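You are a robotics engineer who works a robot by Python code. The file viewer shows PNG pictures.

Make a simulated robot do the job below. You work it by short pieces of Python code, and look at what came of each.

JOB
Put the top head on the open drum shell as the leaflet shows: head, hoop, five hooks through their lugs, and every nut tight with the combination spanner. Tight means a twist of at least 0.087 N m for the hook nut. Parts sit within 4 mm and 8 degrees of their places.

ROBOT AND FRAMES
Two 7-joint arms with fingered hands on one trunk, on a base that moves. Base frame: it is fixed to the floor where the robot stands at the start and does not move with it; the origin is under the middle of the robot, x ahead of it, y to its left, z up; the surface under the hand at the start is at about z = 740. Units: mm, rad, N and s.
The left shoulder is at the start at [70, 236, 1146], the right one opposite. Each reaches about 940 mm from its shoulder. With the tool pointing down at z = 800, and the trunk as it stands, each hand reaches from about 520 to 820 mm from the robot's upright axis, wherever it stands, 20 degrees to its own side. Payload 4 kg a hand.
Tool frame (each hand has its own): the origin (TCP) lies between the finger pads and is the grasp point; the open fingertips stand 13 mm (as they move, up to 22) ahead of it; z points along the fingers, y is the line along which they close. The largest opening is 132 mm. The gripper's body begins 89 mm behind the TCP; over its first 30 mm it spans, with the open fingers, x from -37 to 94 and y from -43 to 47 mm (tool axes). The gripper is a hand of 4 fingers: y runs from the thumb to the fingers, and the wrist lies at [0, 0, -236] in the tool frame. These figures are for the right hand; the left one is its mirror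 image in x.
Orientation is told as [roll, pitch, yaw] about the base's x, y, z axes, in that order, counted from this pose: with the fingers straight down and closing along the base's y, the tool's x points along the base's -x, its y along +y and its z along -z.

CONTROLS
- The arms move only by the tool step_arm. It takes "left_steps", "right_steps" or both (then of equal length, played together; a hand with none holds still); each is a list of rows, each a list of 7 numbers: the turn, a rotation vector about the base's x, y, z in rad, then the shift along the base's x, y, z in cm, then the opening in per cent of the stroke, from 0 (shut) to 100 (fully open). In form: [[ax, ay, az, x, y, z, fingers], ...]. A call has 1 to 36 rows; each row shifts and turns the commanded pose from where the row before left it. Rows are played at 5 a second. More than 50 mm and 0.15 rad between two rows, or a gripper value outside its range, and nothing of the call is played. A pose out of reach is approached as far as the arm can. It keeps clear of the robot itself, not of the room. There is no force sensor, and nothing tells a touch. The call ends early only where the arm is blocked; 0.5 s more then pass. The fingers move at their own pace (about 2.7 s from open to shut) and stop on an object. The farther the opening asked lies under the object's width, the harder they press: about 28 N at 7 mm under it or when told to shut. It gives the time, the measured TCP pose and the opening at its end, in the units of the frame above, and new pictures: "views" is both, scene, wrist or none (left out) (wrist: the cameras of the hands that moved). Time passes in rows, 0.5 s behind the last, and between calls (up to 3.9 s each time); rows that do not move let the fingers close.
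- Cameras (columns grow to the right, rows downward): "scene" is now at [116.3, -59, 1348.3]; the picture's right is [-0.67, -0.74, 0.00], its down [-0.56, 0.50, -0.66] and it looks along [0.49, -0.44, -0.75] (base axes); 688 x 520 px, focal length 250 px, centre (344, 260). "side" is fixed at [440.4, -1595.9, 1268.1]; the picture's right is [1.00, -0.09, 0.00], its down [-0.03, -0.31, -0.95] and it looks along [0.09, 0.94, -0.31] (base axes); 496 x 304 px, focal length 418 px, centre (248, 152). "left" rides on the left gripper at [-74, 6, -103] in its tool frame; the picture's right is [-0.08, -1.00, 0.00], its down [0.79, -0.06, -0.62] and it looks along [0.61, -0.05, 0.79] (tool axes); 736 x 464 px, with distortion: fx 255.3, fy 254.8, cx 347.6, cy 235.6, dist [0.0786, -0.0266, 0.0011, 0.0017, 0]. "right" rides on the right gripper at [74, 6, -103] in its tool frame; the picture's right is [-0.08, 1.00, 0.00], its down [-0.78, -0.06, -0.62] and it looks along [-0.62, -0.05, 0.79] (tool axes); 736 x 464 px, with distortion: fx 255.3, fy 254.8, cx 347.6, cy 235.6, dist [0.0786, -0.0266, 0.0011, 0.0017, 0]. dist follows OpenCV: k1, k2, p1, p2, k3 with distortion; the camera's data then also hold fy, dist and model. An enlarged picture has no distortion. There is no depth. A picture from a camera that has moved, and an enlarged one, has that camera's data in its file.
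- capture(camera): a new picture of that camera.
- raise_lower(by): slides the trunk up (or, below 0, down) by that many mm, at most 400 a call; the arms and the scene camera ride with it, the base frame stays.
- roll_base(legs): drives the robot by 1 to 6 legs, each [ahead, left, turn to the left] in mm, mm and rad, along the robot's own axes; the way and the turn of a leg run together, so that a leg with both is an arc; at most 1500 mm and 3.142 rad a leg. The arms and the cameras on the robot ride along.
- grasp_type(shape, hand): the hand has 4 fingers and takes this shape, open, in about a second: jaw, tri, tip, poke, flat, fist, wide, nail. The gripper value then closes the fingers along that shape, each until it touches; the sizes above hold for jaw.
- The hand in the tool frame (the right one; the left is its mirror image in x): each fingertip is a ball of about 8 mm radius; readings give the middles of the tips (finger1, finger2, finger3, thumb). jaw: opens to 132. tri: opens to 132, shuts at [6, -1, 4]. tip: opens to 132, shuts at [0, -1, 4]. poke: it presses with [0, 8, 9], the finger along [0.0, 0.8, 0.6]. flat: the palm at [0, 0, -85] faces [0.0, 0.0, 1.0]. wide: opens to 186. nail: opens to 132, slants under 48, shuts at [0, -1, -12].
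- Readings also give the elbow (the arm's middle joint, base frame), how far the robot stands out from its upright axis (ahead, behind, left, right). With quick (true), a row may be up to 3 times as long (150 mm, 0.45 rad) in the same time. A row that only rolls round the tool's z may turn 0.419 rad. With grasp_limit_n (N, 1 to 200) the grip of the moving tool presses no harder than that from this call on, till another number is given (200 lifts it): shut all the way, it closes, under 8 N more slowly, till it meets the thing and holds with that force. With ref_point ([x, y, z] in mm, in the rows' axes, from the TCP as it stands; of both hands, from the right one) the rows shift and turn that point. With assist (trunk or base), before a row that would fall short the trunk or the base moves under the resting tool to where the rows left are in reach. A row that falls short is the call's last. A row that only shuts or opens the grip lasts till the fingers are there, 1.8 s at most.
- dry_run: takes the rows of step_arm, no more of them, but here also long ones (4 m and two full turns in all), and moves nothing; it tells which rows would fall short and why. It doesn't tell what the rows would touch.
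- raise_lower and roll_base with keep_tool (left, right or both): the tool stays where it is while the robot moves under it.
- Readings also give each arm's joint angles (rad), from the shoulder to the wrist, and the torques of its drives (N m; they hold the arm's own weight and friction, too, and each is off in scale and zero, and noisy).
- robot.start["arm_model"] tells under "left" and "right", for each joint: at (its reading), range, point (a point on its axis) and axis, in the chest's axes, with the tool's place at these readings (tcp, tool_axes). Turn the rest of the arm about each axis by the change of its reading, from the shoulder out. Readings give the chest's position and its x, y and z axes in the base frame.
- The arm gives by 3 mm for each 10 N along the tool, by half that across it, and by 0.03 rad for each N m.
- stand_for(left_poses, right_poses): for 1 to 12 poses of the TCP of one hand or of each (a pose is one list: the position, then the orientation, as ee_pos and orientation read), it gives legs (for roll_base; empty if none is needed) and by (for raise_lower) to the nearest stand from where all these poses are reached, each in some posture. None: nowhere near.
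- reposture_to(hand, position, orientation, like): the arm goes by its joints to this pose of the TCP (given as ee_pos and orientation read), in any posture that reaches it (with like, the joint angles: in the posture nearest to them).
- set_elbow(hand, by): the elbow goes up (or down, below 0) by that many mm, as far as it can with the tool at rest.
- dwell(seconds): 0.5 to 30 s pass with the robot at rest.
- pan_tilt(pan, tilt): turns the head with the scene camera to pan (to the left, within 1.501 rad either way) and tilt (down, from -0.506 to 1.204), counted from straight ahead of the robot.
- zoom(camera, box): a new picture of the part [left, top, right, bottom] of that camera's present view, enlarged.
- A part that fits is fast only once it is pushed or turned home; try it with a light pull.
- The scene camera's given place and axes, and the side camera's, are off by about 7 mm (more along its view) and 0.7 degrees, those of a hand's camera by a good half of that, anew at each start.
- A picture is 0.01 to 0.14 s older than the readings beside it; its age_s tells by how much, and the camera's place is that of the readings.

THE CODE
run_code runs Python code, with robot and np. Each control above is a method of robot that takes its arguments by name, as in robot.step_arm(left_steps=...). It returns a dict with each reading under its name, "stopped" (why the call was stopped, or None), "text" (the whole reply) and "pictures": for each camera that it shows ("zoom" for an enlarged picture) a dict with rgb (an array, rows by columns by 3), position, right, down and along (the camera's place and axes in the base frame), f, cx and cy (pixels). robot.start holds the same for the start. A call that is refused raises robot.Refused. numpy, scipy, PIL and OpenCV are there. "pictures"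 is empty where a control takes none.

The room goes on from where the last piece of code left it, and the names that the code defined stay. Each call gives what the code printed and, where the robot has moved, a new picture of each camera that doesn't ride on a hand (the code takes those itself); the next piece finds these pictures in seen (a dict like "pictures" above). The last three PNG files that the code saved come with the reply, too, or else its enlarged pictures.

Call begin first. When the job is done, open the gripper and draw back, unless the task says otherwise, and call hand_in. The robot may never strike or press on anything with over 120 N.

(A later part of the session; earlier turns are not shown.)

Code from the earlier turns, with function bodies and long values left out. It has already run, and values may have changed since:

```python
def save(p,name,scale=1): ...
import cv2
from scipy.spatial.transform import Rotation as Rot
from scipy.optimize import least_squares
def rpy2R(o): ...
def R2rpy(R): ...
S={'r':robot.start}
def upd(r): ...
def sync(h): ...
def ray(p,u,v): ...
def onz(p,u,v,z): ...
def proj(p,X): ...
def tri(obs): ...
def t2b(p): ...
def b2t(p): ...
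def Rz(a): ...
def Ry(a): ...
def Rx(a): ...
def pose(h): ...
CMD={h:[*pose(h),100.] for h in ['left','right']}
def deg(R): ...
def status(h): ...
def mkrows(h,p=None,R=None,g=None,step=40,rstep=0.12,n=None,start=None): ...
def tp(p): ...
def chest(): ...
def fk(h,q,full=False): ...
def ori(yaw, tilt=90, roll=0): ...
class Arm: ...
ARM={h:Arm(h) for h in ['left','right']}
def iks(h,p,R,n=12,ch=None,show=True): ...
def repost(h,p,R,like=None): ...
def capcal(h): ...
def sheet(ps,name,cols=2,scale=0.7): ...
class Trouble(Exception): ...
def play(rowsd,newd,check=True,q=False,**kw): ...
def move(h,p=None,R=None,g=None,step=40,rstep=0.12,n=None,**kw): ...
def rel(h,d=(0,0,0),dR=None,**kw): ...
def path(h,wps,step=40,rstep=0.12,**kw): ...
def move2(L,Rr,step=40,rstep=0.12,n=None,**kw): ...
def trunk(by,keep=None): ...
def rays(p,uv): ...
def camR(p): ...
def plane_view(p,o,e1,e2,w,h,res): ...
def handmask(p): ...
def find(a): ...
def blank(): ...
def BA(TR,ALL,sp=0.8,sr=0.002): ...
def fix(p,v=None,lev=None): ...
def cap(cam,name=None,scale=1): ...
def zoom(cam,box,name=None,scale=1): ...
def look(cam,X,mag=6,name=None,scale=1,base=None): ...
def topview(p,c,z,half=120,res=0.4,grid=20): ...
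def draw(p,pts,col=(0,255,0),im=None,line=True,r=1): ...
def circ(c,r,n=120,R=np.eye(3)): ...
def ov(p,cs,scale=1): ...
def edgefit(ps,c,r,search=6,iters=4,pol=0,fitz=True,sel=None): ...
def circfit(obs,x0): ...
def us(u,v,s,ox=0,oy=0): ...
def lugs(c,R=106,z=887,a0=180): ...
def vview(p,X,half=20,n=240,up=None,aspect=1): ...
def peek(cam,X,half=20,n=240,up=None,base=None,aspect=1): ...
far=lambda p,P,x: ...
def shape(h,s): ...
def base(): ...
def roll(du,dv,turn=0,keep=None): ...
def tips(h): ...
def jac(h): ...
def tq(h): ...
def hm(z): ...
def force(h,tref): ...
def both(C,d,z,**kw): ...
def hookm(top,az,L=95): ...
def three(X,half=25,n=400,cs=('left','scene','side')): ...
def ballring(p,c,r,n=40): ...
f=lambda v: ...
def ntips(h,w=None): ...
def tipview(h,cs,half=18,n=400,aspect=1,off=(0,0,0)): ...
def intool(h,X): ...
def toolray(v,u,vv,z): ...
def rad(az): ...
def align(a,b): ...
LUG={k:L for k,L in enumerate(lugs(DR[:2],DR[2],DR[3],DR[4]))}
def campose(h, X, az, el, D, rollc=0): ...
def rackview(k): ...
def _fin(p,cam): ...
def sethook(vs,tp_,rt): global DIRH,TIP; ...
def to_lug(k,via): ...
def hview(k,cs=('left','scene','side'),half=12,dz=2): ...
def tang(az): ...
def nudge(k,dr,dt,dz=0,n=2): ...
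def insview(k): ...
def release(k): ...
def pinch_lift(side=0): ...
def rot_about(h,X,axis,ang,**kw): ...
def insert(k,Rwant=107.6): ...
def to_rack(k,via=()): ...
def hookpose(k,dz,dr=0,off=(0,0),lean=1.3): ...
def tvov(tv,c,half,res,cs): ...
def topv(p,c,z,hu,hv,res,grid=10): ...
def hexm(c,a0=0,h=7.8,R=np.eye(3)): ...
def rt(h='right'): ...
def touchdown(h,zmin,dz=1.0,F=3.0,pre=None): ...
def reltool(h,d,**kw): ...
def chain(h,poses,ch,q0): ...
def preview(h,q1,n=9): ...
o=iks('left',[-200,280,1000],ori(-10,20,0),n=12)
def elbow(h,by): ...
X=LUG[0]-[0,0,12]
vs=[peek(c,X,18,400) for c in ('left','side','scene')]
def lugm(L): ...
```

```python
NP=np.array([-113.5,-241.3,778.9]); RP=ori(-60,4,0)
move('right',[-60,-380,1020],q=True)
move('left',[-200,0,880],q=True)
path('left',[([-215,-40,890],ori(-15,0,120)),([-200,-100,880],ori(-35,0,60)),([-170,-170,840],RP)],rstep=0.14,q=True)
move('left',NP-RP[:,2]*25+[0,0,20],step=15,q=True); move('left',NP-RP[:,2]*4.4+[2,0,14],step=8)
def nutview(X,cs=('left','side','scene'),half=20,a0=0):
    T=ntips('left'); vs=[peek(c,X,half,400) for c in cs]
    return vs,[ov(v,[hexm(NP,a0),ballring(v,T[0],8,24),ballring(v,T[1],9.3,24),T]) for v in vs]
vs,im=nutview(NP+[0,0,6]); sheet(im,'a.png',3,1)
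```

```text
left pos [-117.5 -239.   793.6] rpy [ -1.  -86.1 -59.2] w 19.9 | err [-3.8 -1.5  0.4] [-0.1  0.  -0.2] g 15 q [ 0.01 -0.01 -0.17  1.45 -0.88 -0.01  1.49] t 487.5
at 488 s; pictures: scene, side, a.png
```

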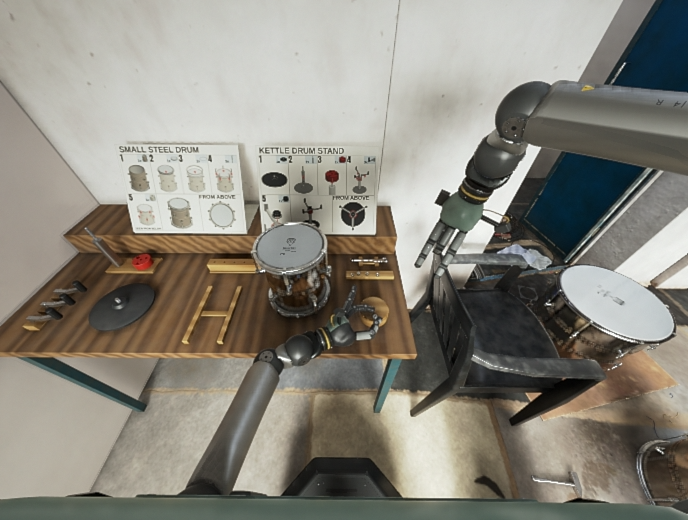

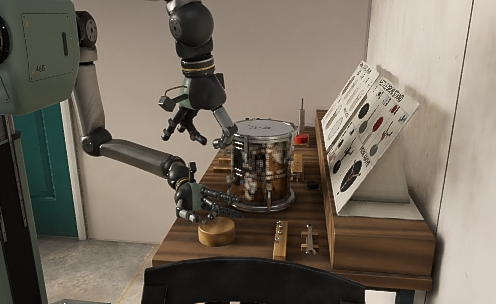

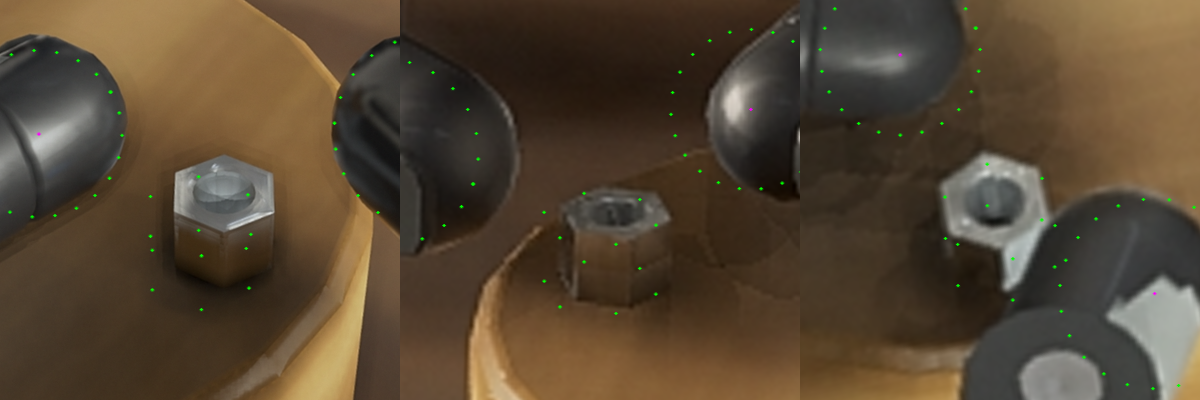

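```python
reltool('left',[0,0.5,0],n=1,q=True); rel('left',[0,0,-4],n=2,q=True); touchdown('left',CMD['left'][0][2]-5.1,F=2.5)
vs,im=nutview(NP+[0,0,3],('left','side')); sheet(vs,'a.png',2,1)
```

```text
z 788.2 788.4 [ 0.9 -1.3 -0.2] | z 787.2 787.8 [-0.3  0.2  0.1] | z 786.2 786.2 [-1.1  1.7  0.7] | z 785.2 786.3 [-0.6  0.7  0.5] | z 784.2 785.7 [-0.5  0.8  0.2] |
at 492 s; pictures: scene, side, a.png
```

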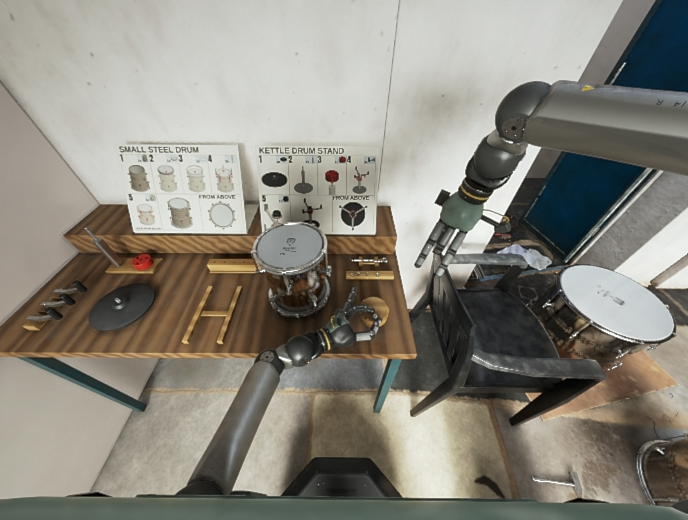

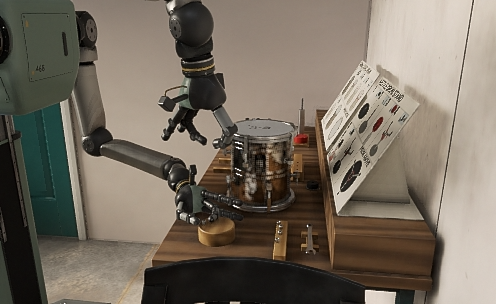

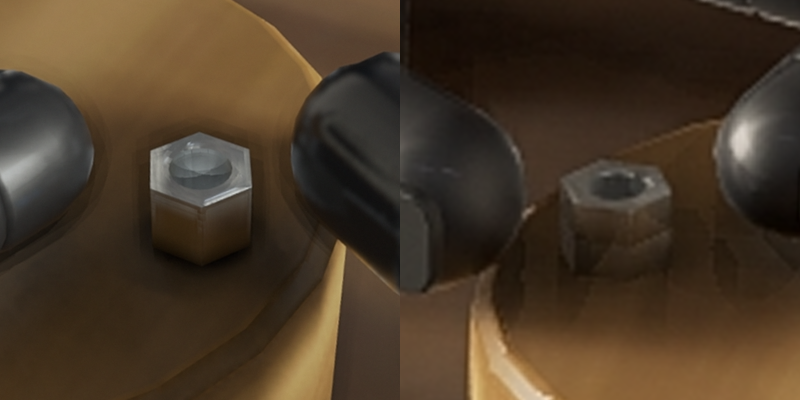

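```python
touchdown('left',CMD['left'][0][2]-2.1,F=1.5)
move('left',g=0,grasp_limit_n=5,q=True); move('left',n=4); print(S['r']['left_fingertips'])
a=[peek(c,NP+[0,0,3],20,400) for c in ('left','side')]
rel('left',[0,0,12],step=4); p,R=pose('left')
sheet(a+[peek(c,p+R@[2,0,4],20,400) for c in ('left','side')],'a.png',4,0.8)
```

```text
z 783.2 784.1 [ 0.5 -0.9  0.1] | z 782.2 784.0 [ 1.  -1.3  1.6] | 
left pos [-117.  -239.6  783.8] rpy [ -0.3 -86.1 -60.1] w 8.9 | err [-3.7 -2.3  1.6] [-0.1 -0.  -0.4] g 0 q [ 0.02 -0.   -0.18  1.41 -0.87  0.02  1.47] t 495.5
[[-23.4, 82.0, 1.4], [0.2, 7.0, 5.9], [23.0, 86.9, -1.2], [0.9, -17.0, 2.8]]
left pos [-114.6 -237.6  796.2] rpy [ -1.  -86.1 -59.2] w 6.9 | err [-1.3 -0.4  2. ] [-0.1  0.  -0.1] g 0 q [ 0.02 -0.01 -0.17  1.46 -0.88 -0.01  1.49] t 496.6
at 497 s; pictures: scene, side, a.png
```

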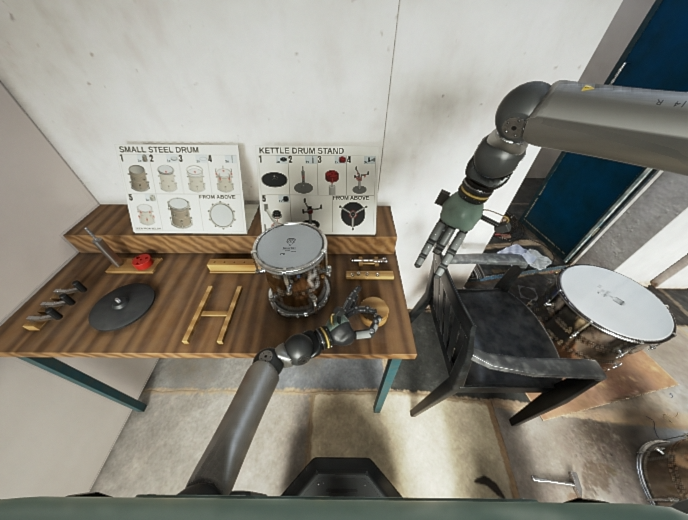

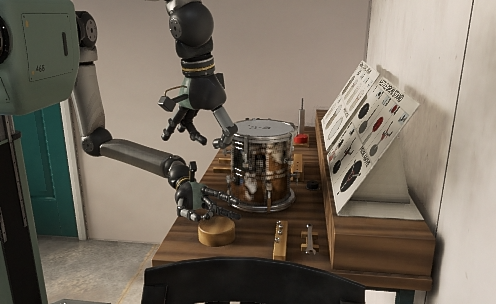

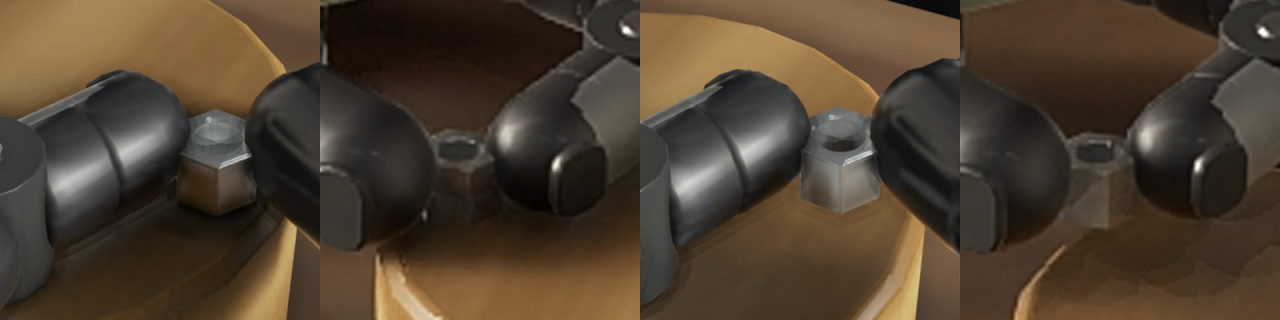

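```python
upd(robot.dwell(seconds=3)); p,R=pose('left'); a=peek('left',p+R@[2,-3,4],14,400); print(S['r']['left_grip_width'])
move('left',[-150,-190,850],step=15,q=True)
path('left',[([-175,-130,880],ori(-40,0,45)),([-185,-70,885],ori(-20,0,110)),([-175,-10,875],ori(0,-4,180))],step=15,rstep=0.1)
p,R=pose('left'); X=p+R@[3,-3,4]
vs=[peek(c,X,14,400) for c in ('left','side','scene')]
sheet([a]+vs,'a.png',4,0.8); print(S['r']['left_fingertips'])
```

```text
6.9
left pos [-176.9  -12.1  876.6] rpy [-175.1   86.1    5.2] w 6.7 | err [-1.9 -2.1  1.6] [0.3 0.1 0.3] g 0 q [-0.61 -0.03 -0.32  2.08  0.24  0.2  -1.76] t 508.5
[[-22.6, 90.0, -2.9], [0.2, 7.0, 5.9], [22.9, 91.2, -2.3], [0.0, -18.2, 4.2]]
at 508 s; pictures: scene, side, a.png
```

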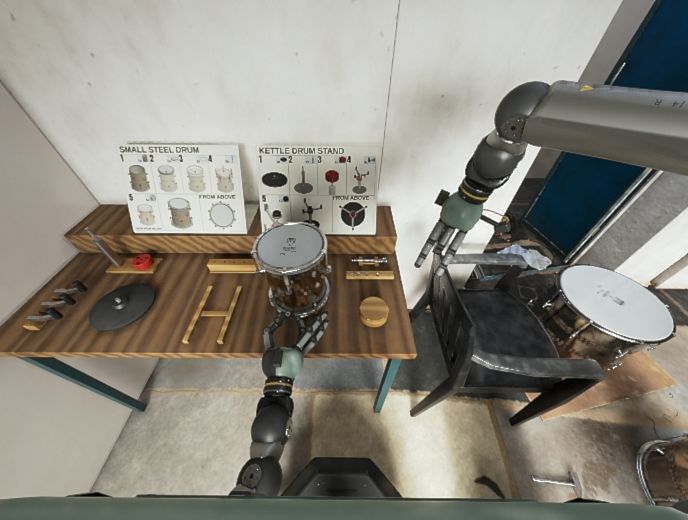

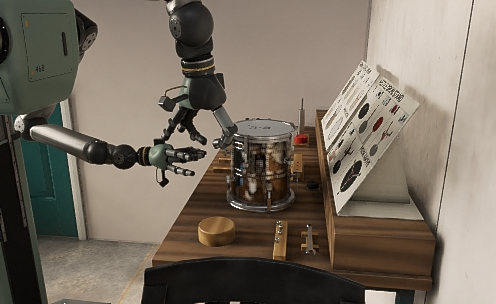

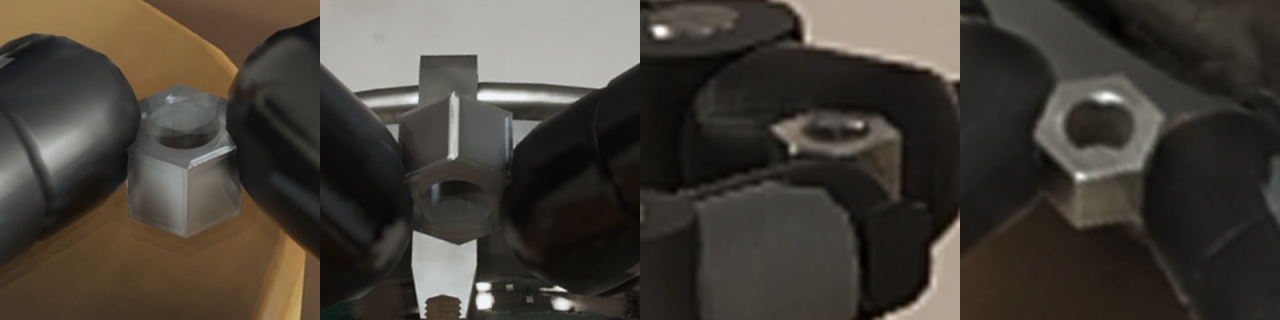

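```python
def t8(u,v,k): return us(u,v,0.8,320*k,0)
RW=ori(0,-4,180)
def nutpts(x):  # world corners: top 0..5, bottom 6..11; corner 3 points to the robot
    return hexm(x[:3],0,7.8,Rot.from_rotvec(x[3:6]).as_matrix())
obsL=[(3,t8(454,91,1)),(9,t8(451,160,1)),(4,t8(513,108,1)),(10,t8(510,177,1)),(2,t8(398,122,1)),(8,t8(402,182,1)),(6,t8(459,244,1))]
obsS=[(0,t8(1060,78,3)),(5,t8(1128,74,3)),(4,t8(1163,115,3)),(3,t8(1142,167,3)),(2,t8(1073,171,3)),(1,t8(1034,128,3))]
def f(x):
    P=nutpts(x); b=R.T@(P[6:].mean(0)-p)
    return np.r_[np.concatenate([(proj(vs[0],P[i])[0]-uv)/4 for i,uv in obsL]),np.concatenate([(proj(vs[2],P[i])[0]+x[6:8]-uv)/5 for i,uv in obsS]),(b[0]-0.3)/0.7]
o=least_squares(f,np.r_[X,0,0,0,0,0]); print(o.x[:3],np.degrees(o.x[3:6]),o.x[6:],o.fun.round(1))
NT=R.T@(o.x[:3]-p); NR=R.T@Rot.from_rotvec(o.x[3:6]).as_matrix(); print('nut centre in tool',NT,'axis in tool',NR[:,2])
print('side top centre offset',(np.array(t8(836,131,2))-proj(vs[1],nutpts(o.x)[:6].mean(0))[0])/vs[1]['ppm'])
sheet([ov(v,[nutpts(o.x)]) for v in vs],'a.png',3,1)
```

```text
[-170.145   -5.467  881.791] [-18.935  -2.552  30.255] [25.687 47.298] [ 0.6  0.6 10.   0.4 -7.5  2.8  1.9  2.1 -1.3 -3.6  5.3 -0.7 -9.9 -1.1  7.8 -2.   5.3  1.2 -1.2  4.  -8.3  1.9 -5.6 -1.4  2.  -3.7  1. ]
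nut centre in tool [ 4.681 -6.642  7.136] axis in tool [ 0.951 -0.304 -0.061]
side top centre offset [-0.396  4.084]
at 508 s; pictures: a.png
```

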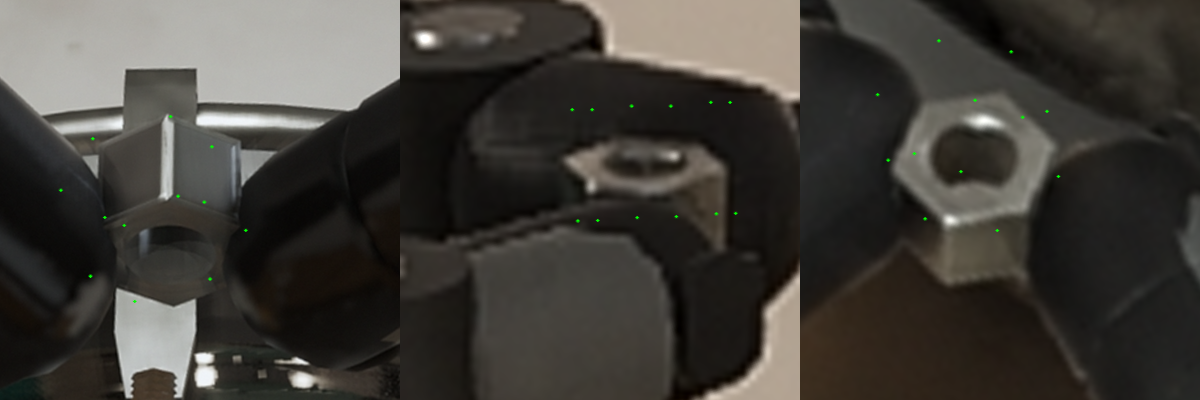

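```python
obsS=[(1,t8(1060,78,3)),(0,t8(1128,74,3)),(5,t8(1163,115,3)),(4,t8(1142,167,3)),(3,t8(1073,171,3)),(2,t8(1034,128,3))]
o=least_squares(f,np.r_[X,0,0,0,0,0]); print(o.x[:3],np.degrees(o.x[3:6]),o.x[6:],o.fun.round(1))
NT=R.T@(o.x[:3]-p); NR=R.T@Rot.from_rotvec(o.x[3:6]).as_matrix(); print('nut centre in tool',NT,'axis in tool',NR[:,2])
print('side top centre offset',(np.array(t8(836,131,2))-proj(vs[1],nutpts(o.x)[:6].mean(0))[0])/vs[1]['ppm'])
sheet([ov(v,[nutpts(o.x)]) for v in vs],'a.png',3,1)
```

```text
[-170.423   -6.974  881.31 ] [-0.16   0.653 -0.41 ] [-10.88   35.991] [-0.5  0.5  0.1 -0.7 -0.7  1.2  0.7  0.   0.6 -1.2 -1.5  0.4  1.4 -0.3  0.   0.3 -0.6 -0.4  0.7  0.1 -0.4 -0.4  0.3  0.3  0.1  0.2  0.1]
nut centre in tool [ 4.23  -5.134  6.82 ] axis in tool [ 0.997 -0.008  0.079]
side top centre offset [-0.01   3.012]
at 508 s; pictures: a.png
```

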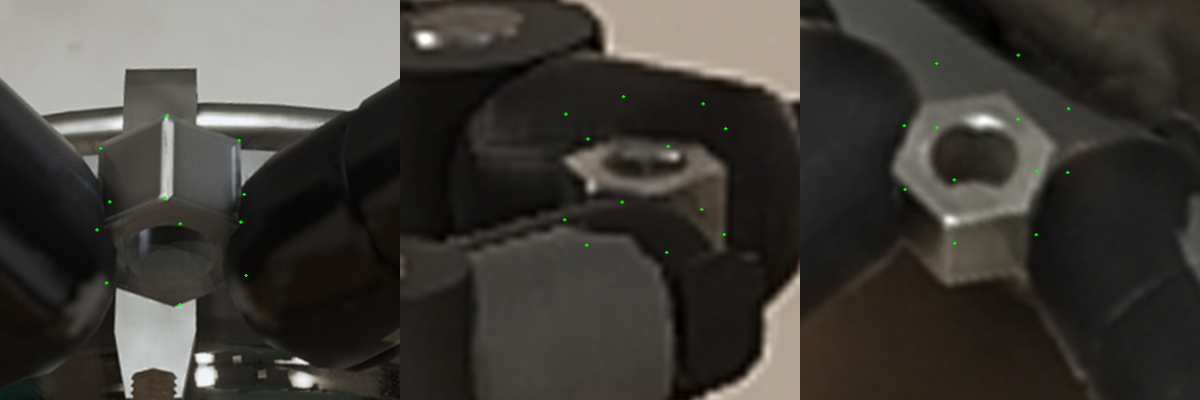

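```python
NT=np.array([3.5,-5.1,5.0])
ROD=np.array([-101.6,1.5,871.5])
def nutpose(c,yaw): 
    R=Rz(yaw)@RW; return np.array(c,float)-R@NT,R
NC=ROD+[0,0,-3.9-6]
move('left',*nutpose(NC+[-20,0,0],0),step=12,q=True); move('left',*nutpose(NC,0),step=5)
def lv(cs=('left','side','scene'),half=14,dz=0): return [peek(c,ROD+[0,0,dz],half,400) for c in cs]
vs=lv(dz=-2); sheet(vs,'a.png',3,1)
```

```text
left pos [-108.    -5.1  859.6] rpy [-176.6   86.1    3.8] w 6.7 | err [-1.6 -1.5  1.8] [0.2 0.1 0.3] g 0 q [-0.42 -0.05 -0.26  1.92  0.22  0.15 -1.71] t 511.0
at 511 s; pictures: scene, side, a.png
```

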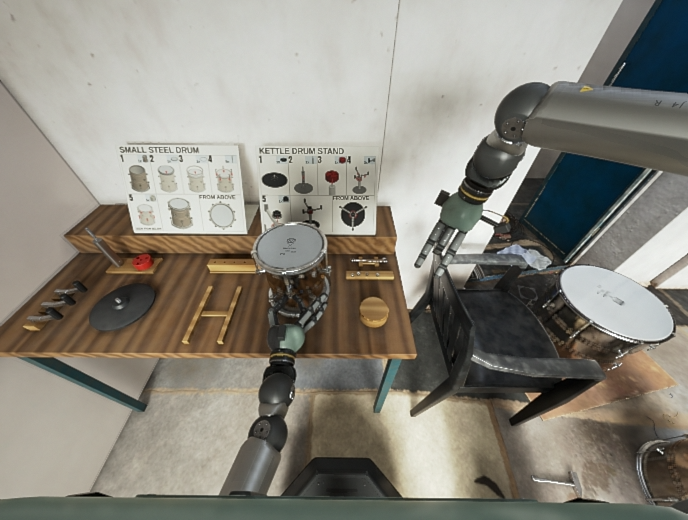

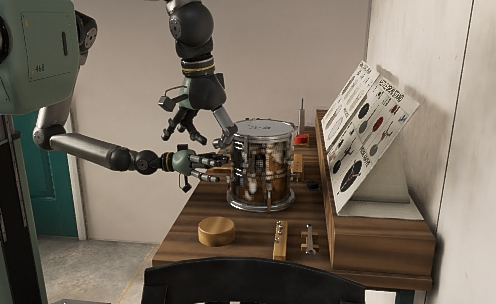

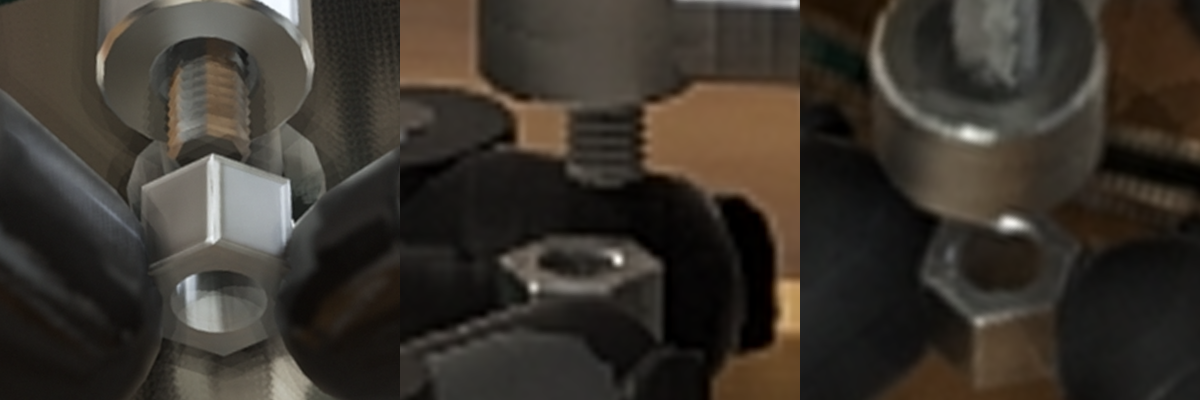

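```python
NC=NC+[1.6,0.65,2]
def arc(c0,c1,y0,y1,dstep=5,g=None,**kw):
    n=int(max(1,np.ceil(abs(y1-y0)/dstep))); wps=[(*nutpose(np.array(c0)+(np.array(c1)-c0)*i/n,y0+(y1-y0)*i/n),g,1) for i in range(1,n+1)]
    return path('left',wps,q=True,**kw)
move('left',*nutpose(NC,0),n=2,q=True); t1=tq('left'); im=[]
arc(NC,NC,0,-27); status('left'); print(force('left',t1)); im+=lv(dz=-2)
arc(NC,NC,-27,30); status('left'); print(force('left',t1)); im+=lv(dz=-2)
sheet(im,'a.png',3,1)
```

```text
left pos [-107.3    0.2  860.6] rpy [178.4  86.2 -28.7] w 6.7 | err [-0.8  0.5  0.8] [ 0.   0.3 -0.2] g 0 q [-0.34  0.33 -0.15  1.9  -0.19  0.18 -1.33] t 513.5
[ 4.813 -5.861 -1.034]
left pos [-104.    -5.9  859.5] rpy [-174.9   86.2   35.4] w 6.7 | err [-2.4 -1.3 -0.3] [0.2 0.4 0.4] g 0 q [-0.07 -0.12 -0.73  1.57  1.25  0.19 -1.64] t 517.4
[-1.694 -1.324 -1.351]
at 517 s; pictures: scene, side, a.png
```

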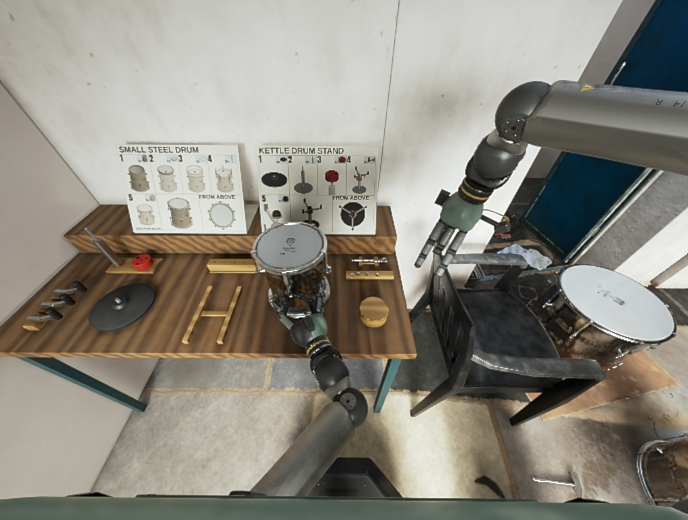

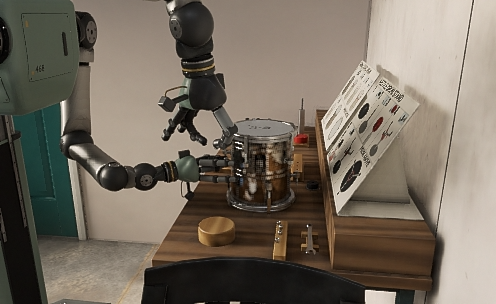

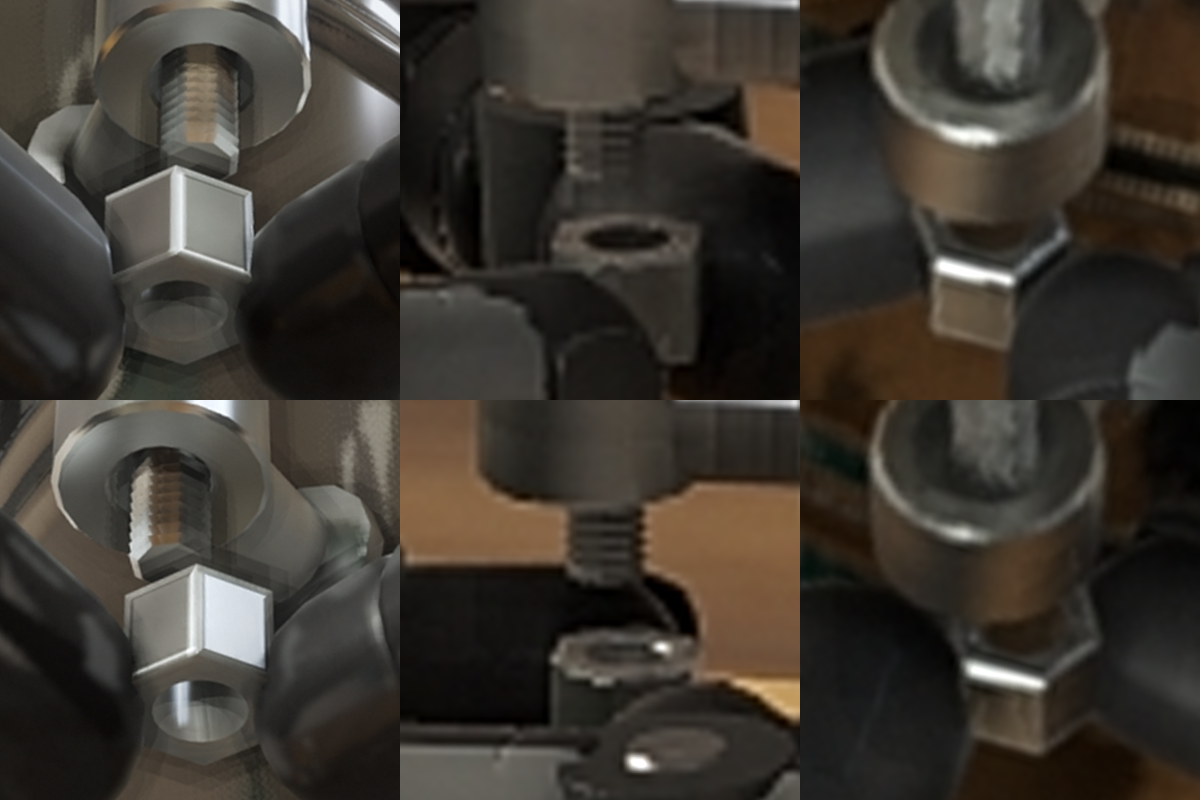

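```python
CORR={-27:np.array([-1.43,-0.84,0.]),30:np.array([-1.37,1.47,0.5])}
def nutpose(c,yaw):
    ks=sorted(CORR); a,b=ks[0],ks[-1]; cr=CORR[a]+(CORR[b]-CORR[a])*(yaw-a)/(b-a)
    R=Rz(yaw)@RW; return np.array(c,float)+cr-R@NT,R
arc(NC,NC,30,-27); im=[]
NC=NC+[0,0,3]; move('left',*nutpose(NC,-27),n=3,q=True); im+=lv(dz=-2)
sheet(im,'a.png',3,1)
```

```text
at 522 s; pictures: scene, side, a.png
```

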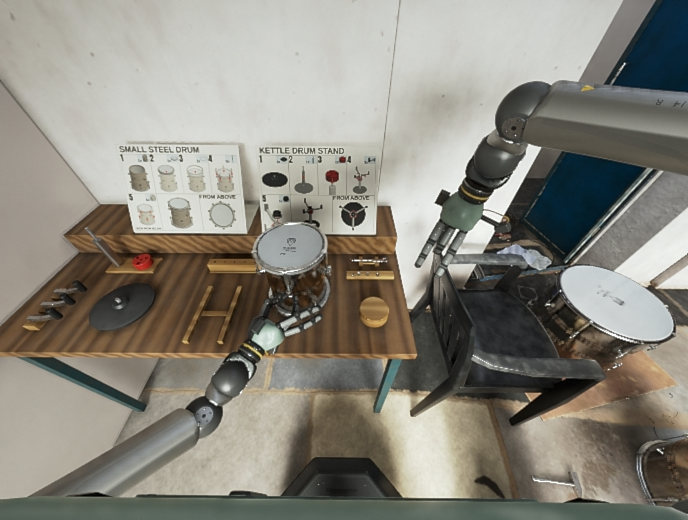

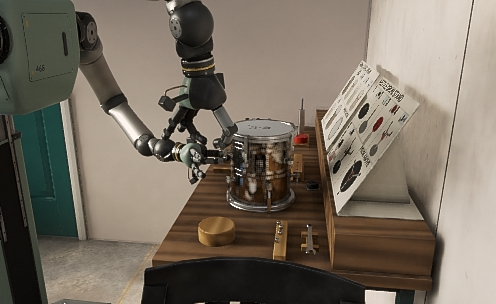

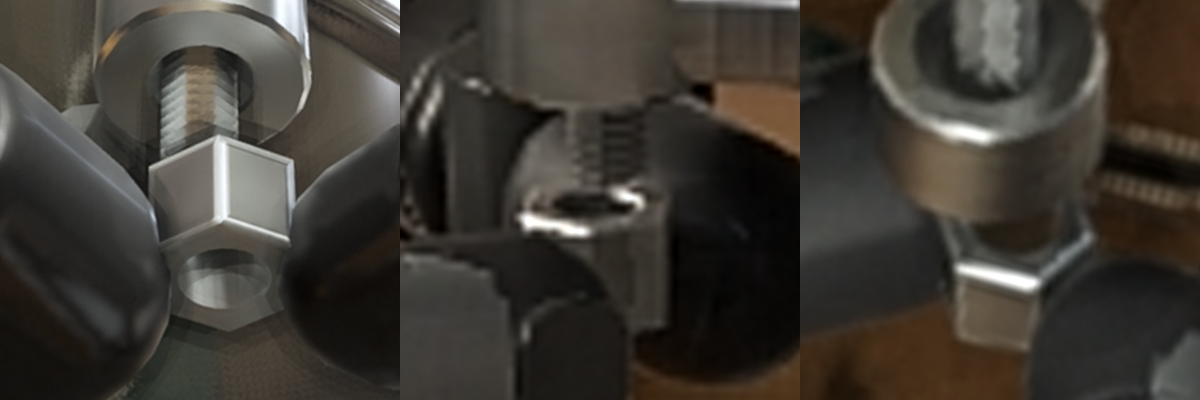

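```python
CORR[-27]=CORR[-27]+[0.5,1.5,0]
move('left',*nutpose(NC,-27),n=2,q=True); im=lv(('left','side'),dz=-2)+[peek('side',LUG[0]+[5,0,70],14,400)]
for dz in (2,1.5):
    NC=NC+[0,0,dz]; move('left',*nutpose(NC,-27),n=2,q=True); im+=lv(('left','side'),dz=-2)+[peek('side',LUG[0]+[5,0,70],14,400)]
sheet(im,'a.png',3,0.85); status('left')
```

```text
left pos [-108.8   -0.9  865.7] rpy [179.9  86.2 -26.8] w 6.7 | err [-1.3 -1.4 -0.6] [0.1 0.2 0.3] g 0 q [-0.1   0.77 -0.75  1.92  0.47  0.13 -1.03] t 523.6
at 524 s; pictures: scene, side, a.png
```

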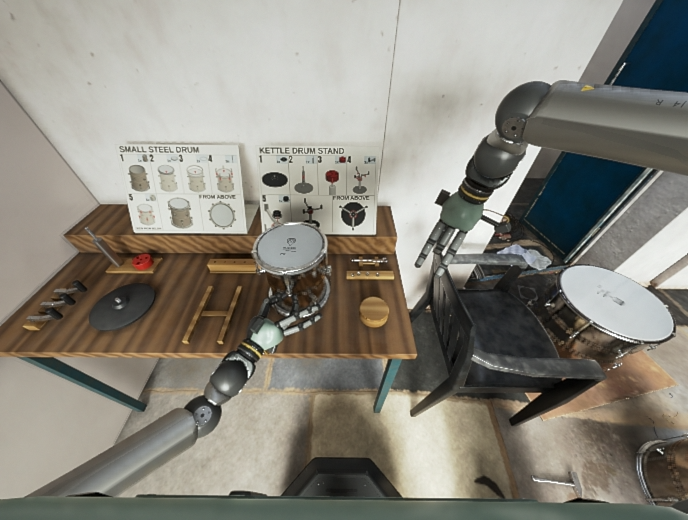

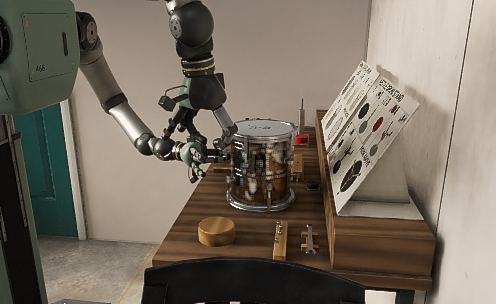

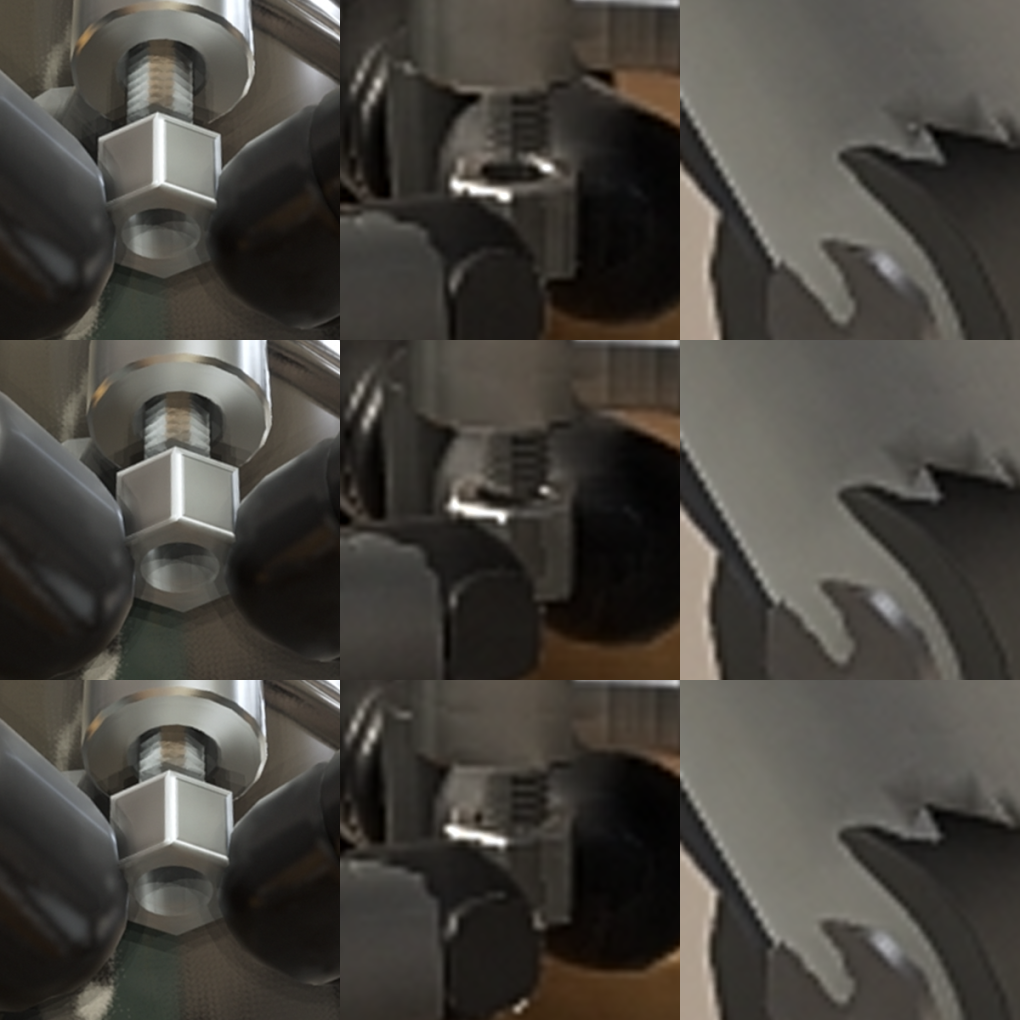

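```python
move('right',[-190,-420,1040],ori(40,75),q=True)
def sv(): return [peek('side',ROD+[0,0,2],14,400),peek('side',LUG[0]+[5,0,70],14,400)]
A0=sv()
NC=NC+[0,0,1.2]; move('left',*nutpose(NC,-27),n=2,q=True); A1=sv()
NC=NC+[0,0,1.0]; move('left',*nutpose(NC,-27),n=2,q=True); A2=sv()
sheet([A0[1],A1[1],A2[1],A0[0],A1[0],A2[0]],'a.png',3,0.85); status('left')
def shift(a,b,box):
    x0,y0,x1,y1=box; g=lambda p: cv2.cvtColor(p['rgb'],cv2.COLOR_RGB2GRAY); r=cv2.matchTemplate(g(b),g(a)[y0:y1,x0:x1],cv2.TM_CCOEFF_NORMED); _,m,_,l=cv2.minMaxLoc(r); return ((np.array(l)-[x0,y0])/a['ppm']).round(2),round(m,2)
print(shift(A0[1],A1[1],(80,100,160,200)),shift(A0[1],A2[1],(80,100,160,200)))
```

```text
left pos [-108.8   -1.9  868.3] rpy [180.   86.3 -26.7] w 6.6 | err [-1.3 -2.3 -0.2] [0.2 0.3 0.3] g 0 q [-0.1   0.78 -0.75  1.92  0.46  0.12 -1.03] t 526.1
(array([0.  , 0.07]), 1.0) (array([ 0.56, -0.91]), 1.0)
at 526 s; pictures: scene, side, a.png
```

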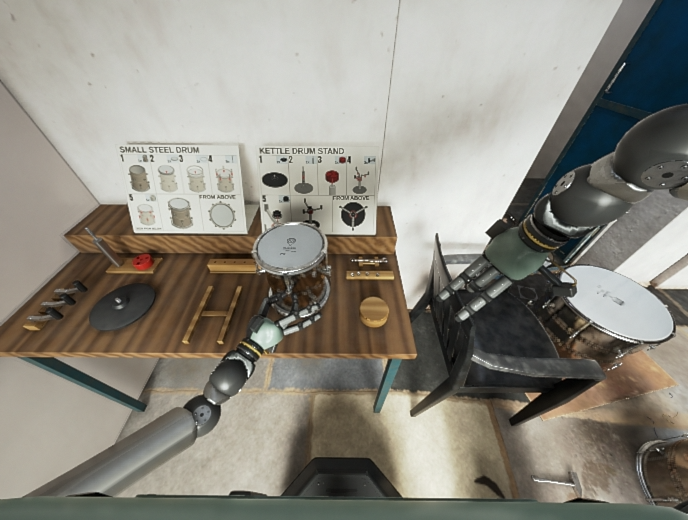

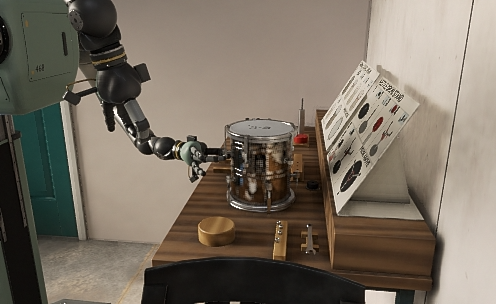

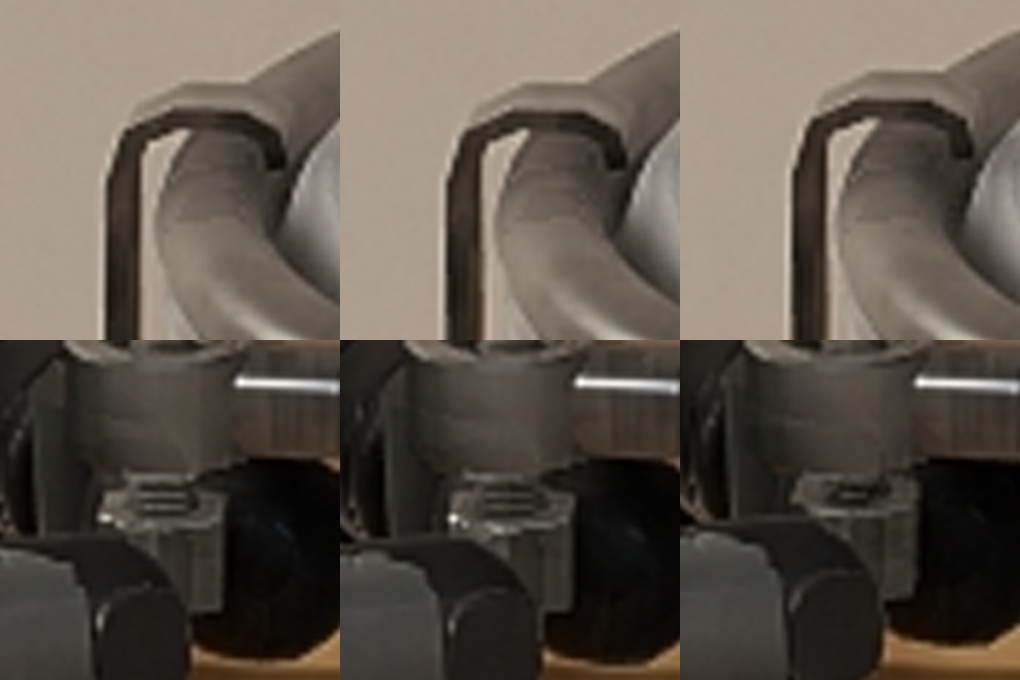

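```python
NC=NC+[0,0,-0.7]
arc(NC,NC,-27,0,dstep=4); B1=sv()+lv(('left',),dz=0); arc(NC,NC,0,31,dstep=4); B2=sv()+lv(('left',),dz=0); status('left')
print(shift(A0[1],B1[1],(80,100,160,200)),shift(A0[1],B2[1],(80,100,160,200)))
sheet(B1+B2,'a.png',3,0.85)
```

```text
left pos [-103.8   -5.2  868.6] rpy [-177.8   85.9   33.3] w 8.5 | err [-1.  -2.1  0.3] [0.2 0.  0.2] g 0 q [-0.07 -0.13 -0.73  1.59  1.25  0.2  -1.66] t 530.1
(array([ 0.98, -3.36]), 0.97) (array([ 0.98, -3.64]), 0.98)
at 530 s; pictures: scene, side, a.png
```

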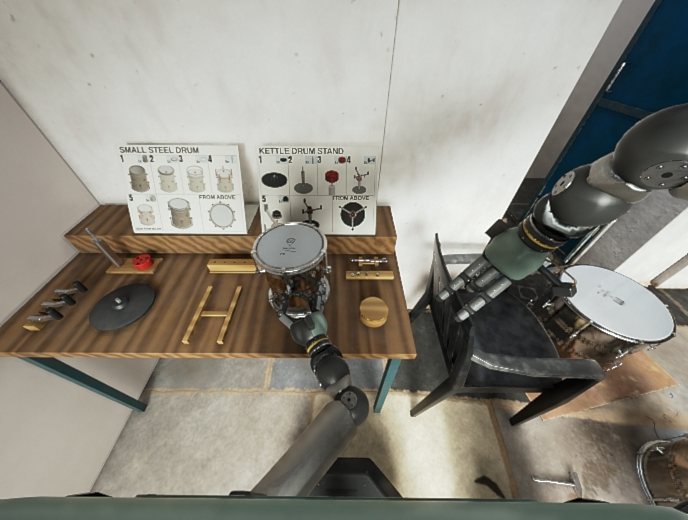

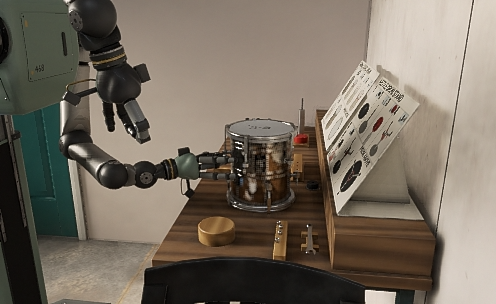

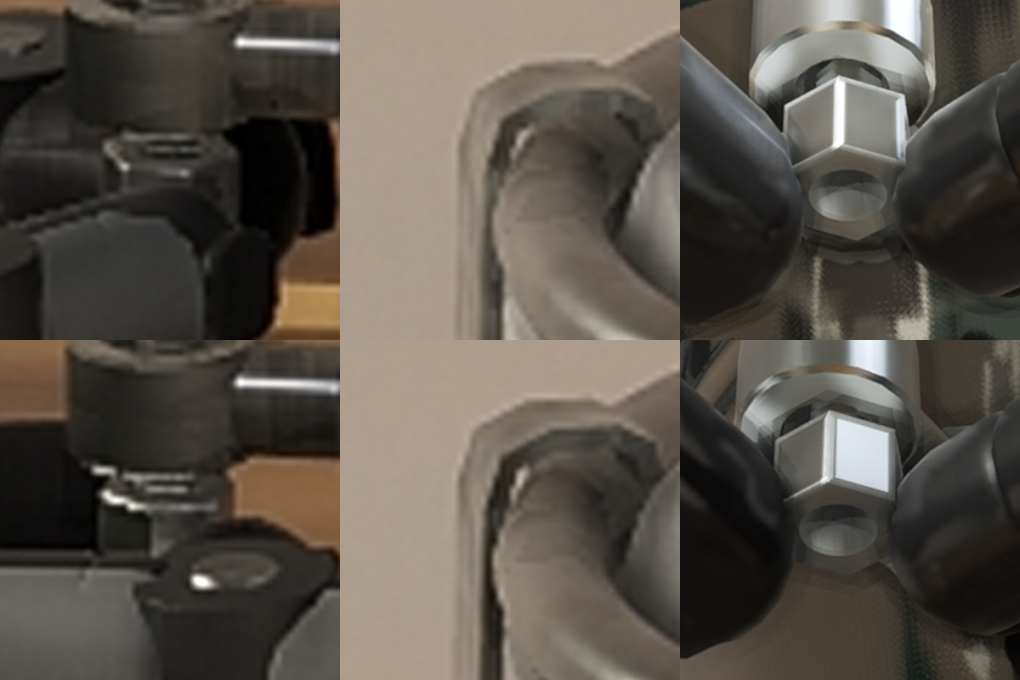

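```python
im=[];im2=[];im3=[]; t1=tq('left')
for i in range(4):
    NC=NC+[0,0,-1.2]; move('left',*nutpose(NC,31),n=2,q=True); s=sv(); im.append(s[0]);im2.append(s[1]);im3+=lv(('left',),dz=0); print(pose('left')[0],force('left',t1),S['r']['left_grip_width'],shift(B2[1],s[1],(120,60,200,200)))
sheet(im2+im+im3,'a.png',4,0.7)
```

```text
[-103.918   -5.264  868.2  ] [1.852 0.008 0.805] 8.4 (array([0., 0.]), 1.0)
[-102.894   -6.159  866.   ] [ 2.256  0.487 -0.093] 8.3 (array([0.  , 0.14]), 0.99)
[-101.844   -5.818  864.3  ] [-0.245 -1.156 -0.579] 8.1 (array([0.07, 0.  ]), 0.97)
[-104.317   -3.508  863.7  ] [ 1.707 -1.75  -0.387] 5.2 (array([ 2.24, -3.99]), 0.86)
at 534 s; pictures: scene, side, a.png
```

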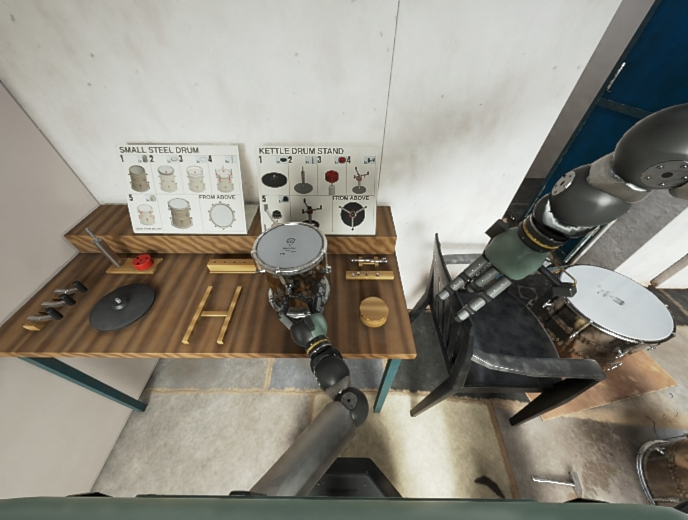

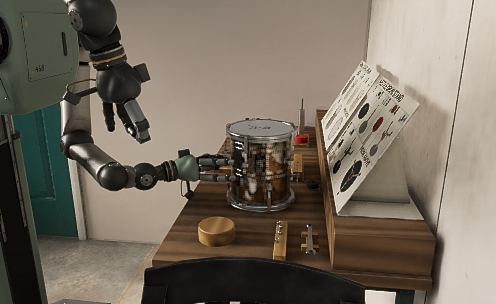

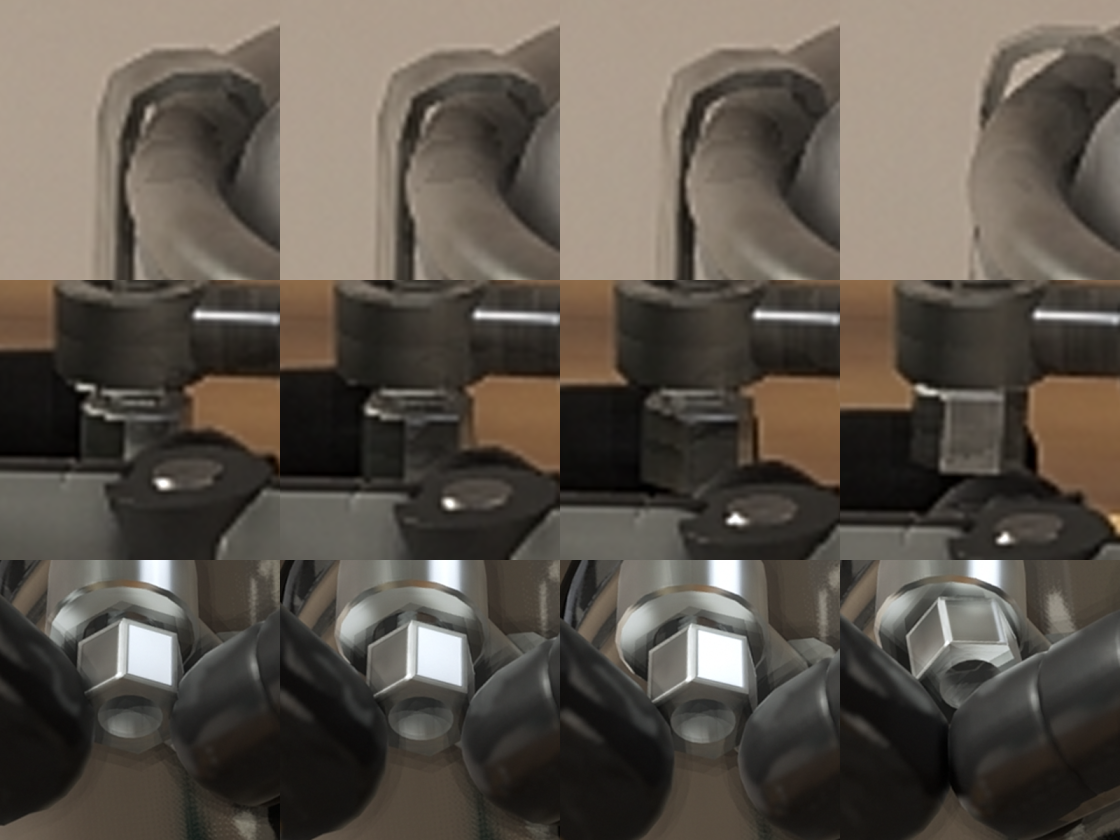

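```python
X=LUG[0]+[0,0,30]
sheet([peek('scene',X,55,600,aspect=0.6),peek('side',X,55,600,aspect=0.6),peek('left',X+[0,0,-15],35,600,aspect=0.7)],'a.png',3,1); print(S['r']['left_fingertips'])
```

```text
[[-22.6, 90.0, -2.9], [-0.2, 3.3, 3.8], [22.9, 91.2, -2.3], [0.8, -14.6, 2.6]]
at 534 s; pictures: a.png
```

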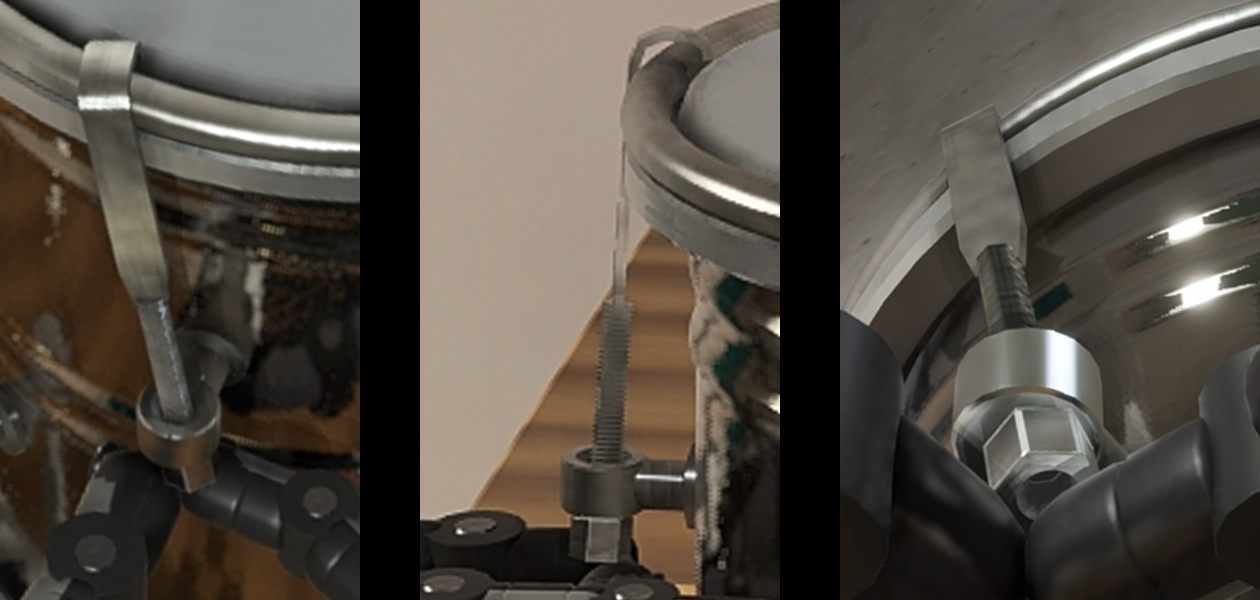

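```python
NC=NC+[0,0,-4]; move('left',*nutpose(NC,31),n=3,q=True); move('left',g=18,q=True); arc(NC,NC+[-5,0,0],31,0,dstep=8); rel('left',[-30,0,0],q=True)
shape('right','tip'); RB=ori(0,45,0)
iks('right',[-106,0,928],RB,n=6)
move('right',[-190,-200,1020],ori(20,60,0),g=30,q=True); move('right',[-170,5,970],RB)
X=LUG[0]+[0,0,30]
vs=[peek('right',X,55,600,aspect=0.6),peek('side',X,55,600,aspect=0.6),peek('left',X+[0,0,0],45,600,aspect=0.6)]
sheet([ov(v,[[LUG[0]+[0,0,z] for z in range(-20,80,10)]]) for v in vs],'a.png',3,1)
```

```text
q [ 1.82 -0.33 -1.98  1.57 -1.36 -0.5   1.96] margin 0.07 elbow [-271. -239. 1290.] (from current)
  q [ 0.74 -0.07 -1.12  1.72 -0.37 -1.77 -0.09] margin 0.24 elbow [-340. -329.  977.] 
Traceback (most recent call last):
  File "code124", line 5, in <module>
    move('right',[-190,-200,1020],ori(20,60,0),g=30,q=True); move('right',[-170,5,970],RB)
                                                             ~~~~^^^^^^^^^^^^^^^^^^^^^^^^^
  File "code15", line 26, in move
    return play({h:rows},{h:new},**kw)
  File "code15", line 13, in play
    raise Trouble('dry: '+d['text'][:500])
Trouble: dry: right hand would fall short: row 6 (row 6: the arm would meet the robot's body; short by 21.0 mm and 0.035 rad; another posture of the arm reaches the last pose; with assist the robot looks for a place from which the rows are in reach)
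right fingertips at the last pose, as now bent (base frame): [[424.0, -301.0, 960.0], [434.0, -378.0, 967.0], [454.0, -305.0, 996.0], [420.0, -435.0, 968.0]]
at 542 s; pictures: scene, side
```

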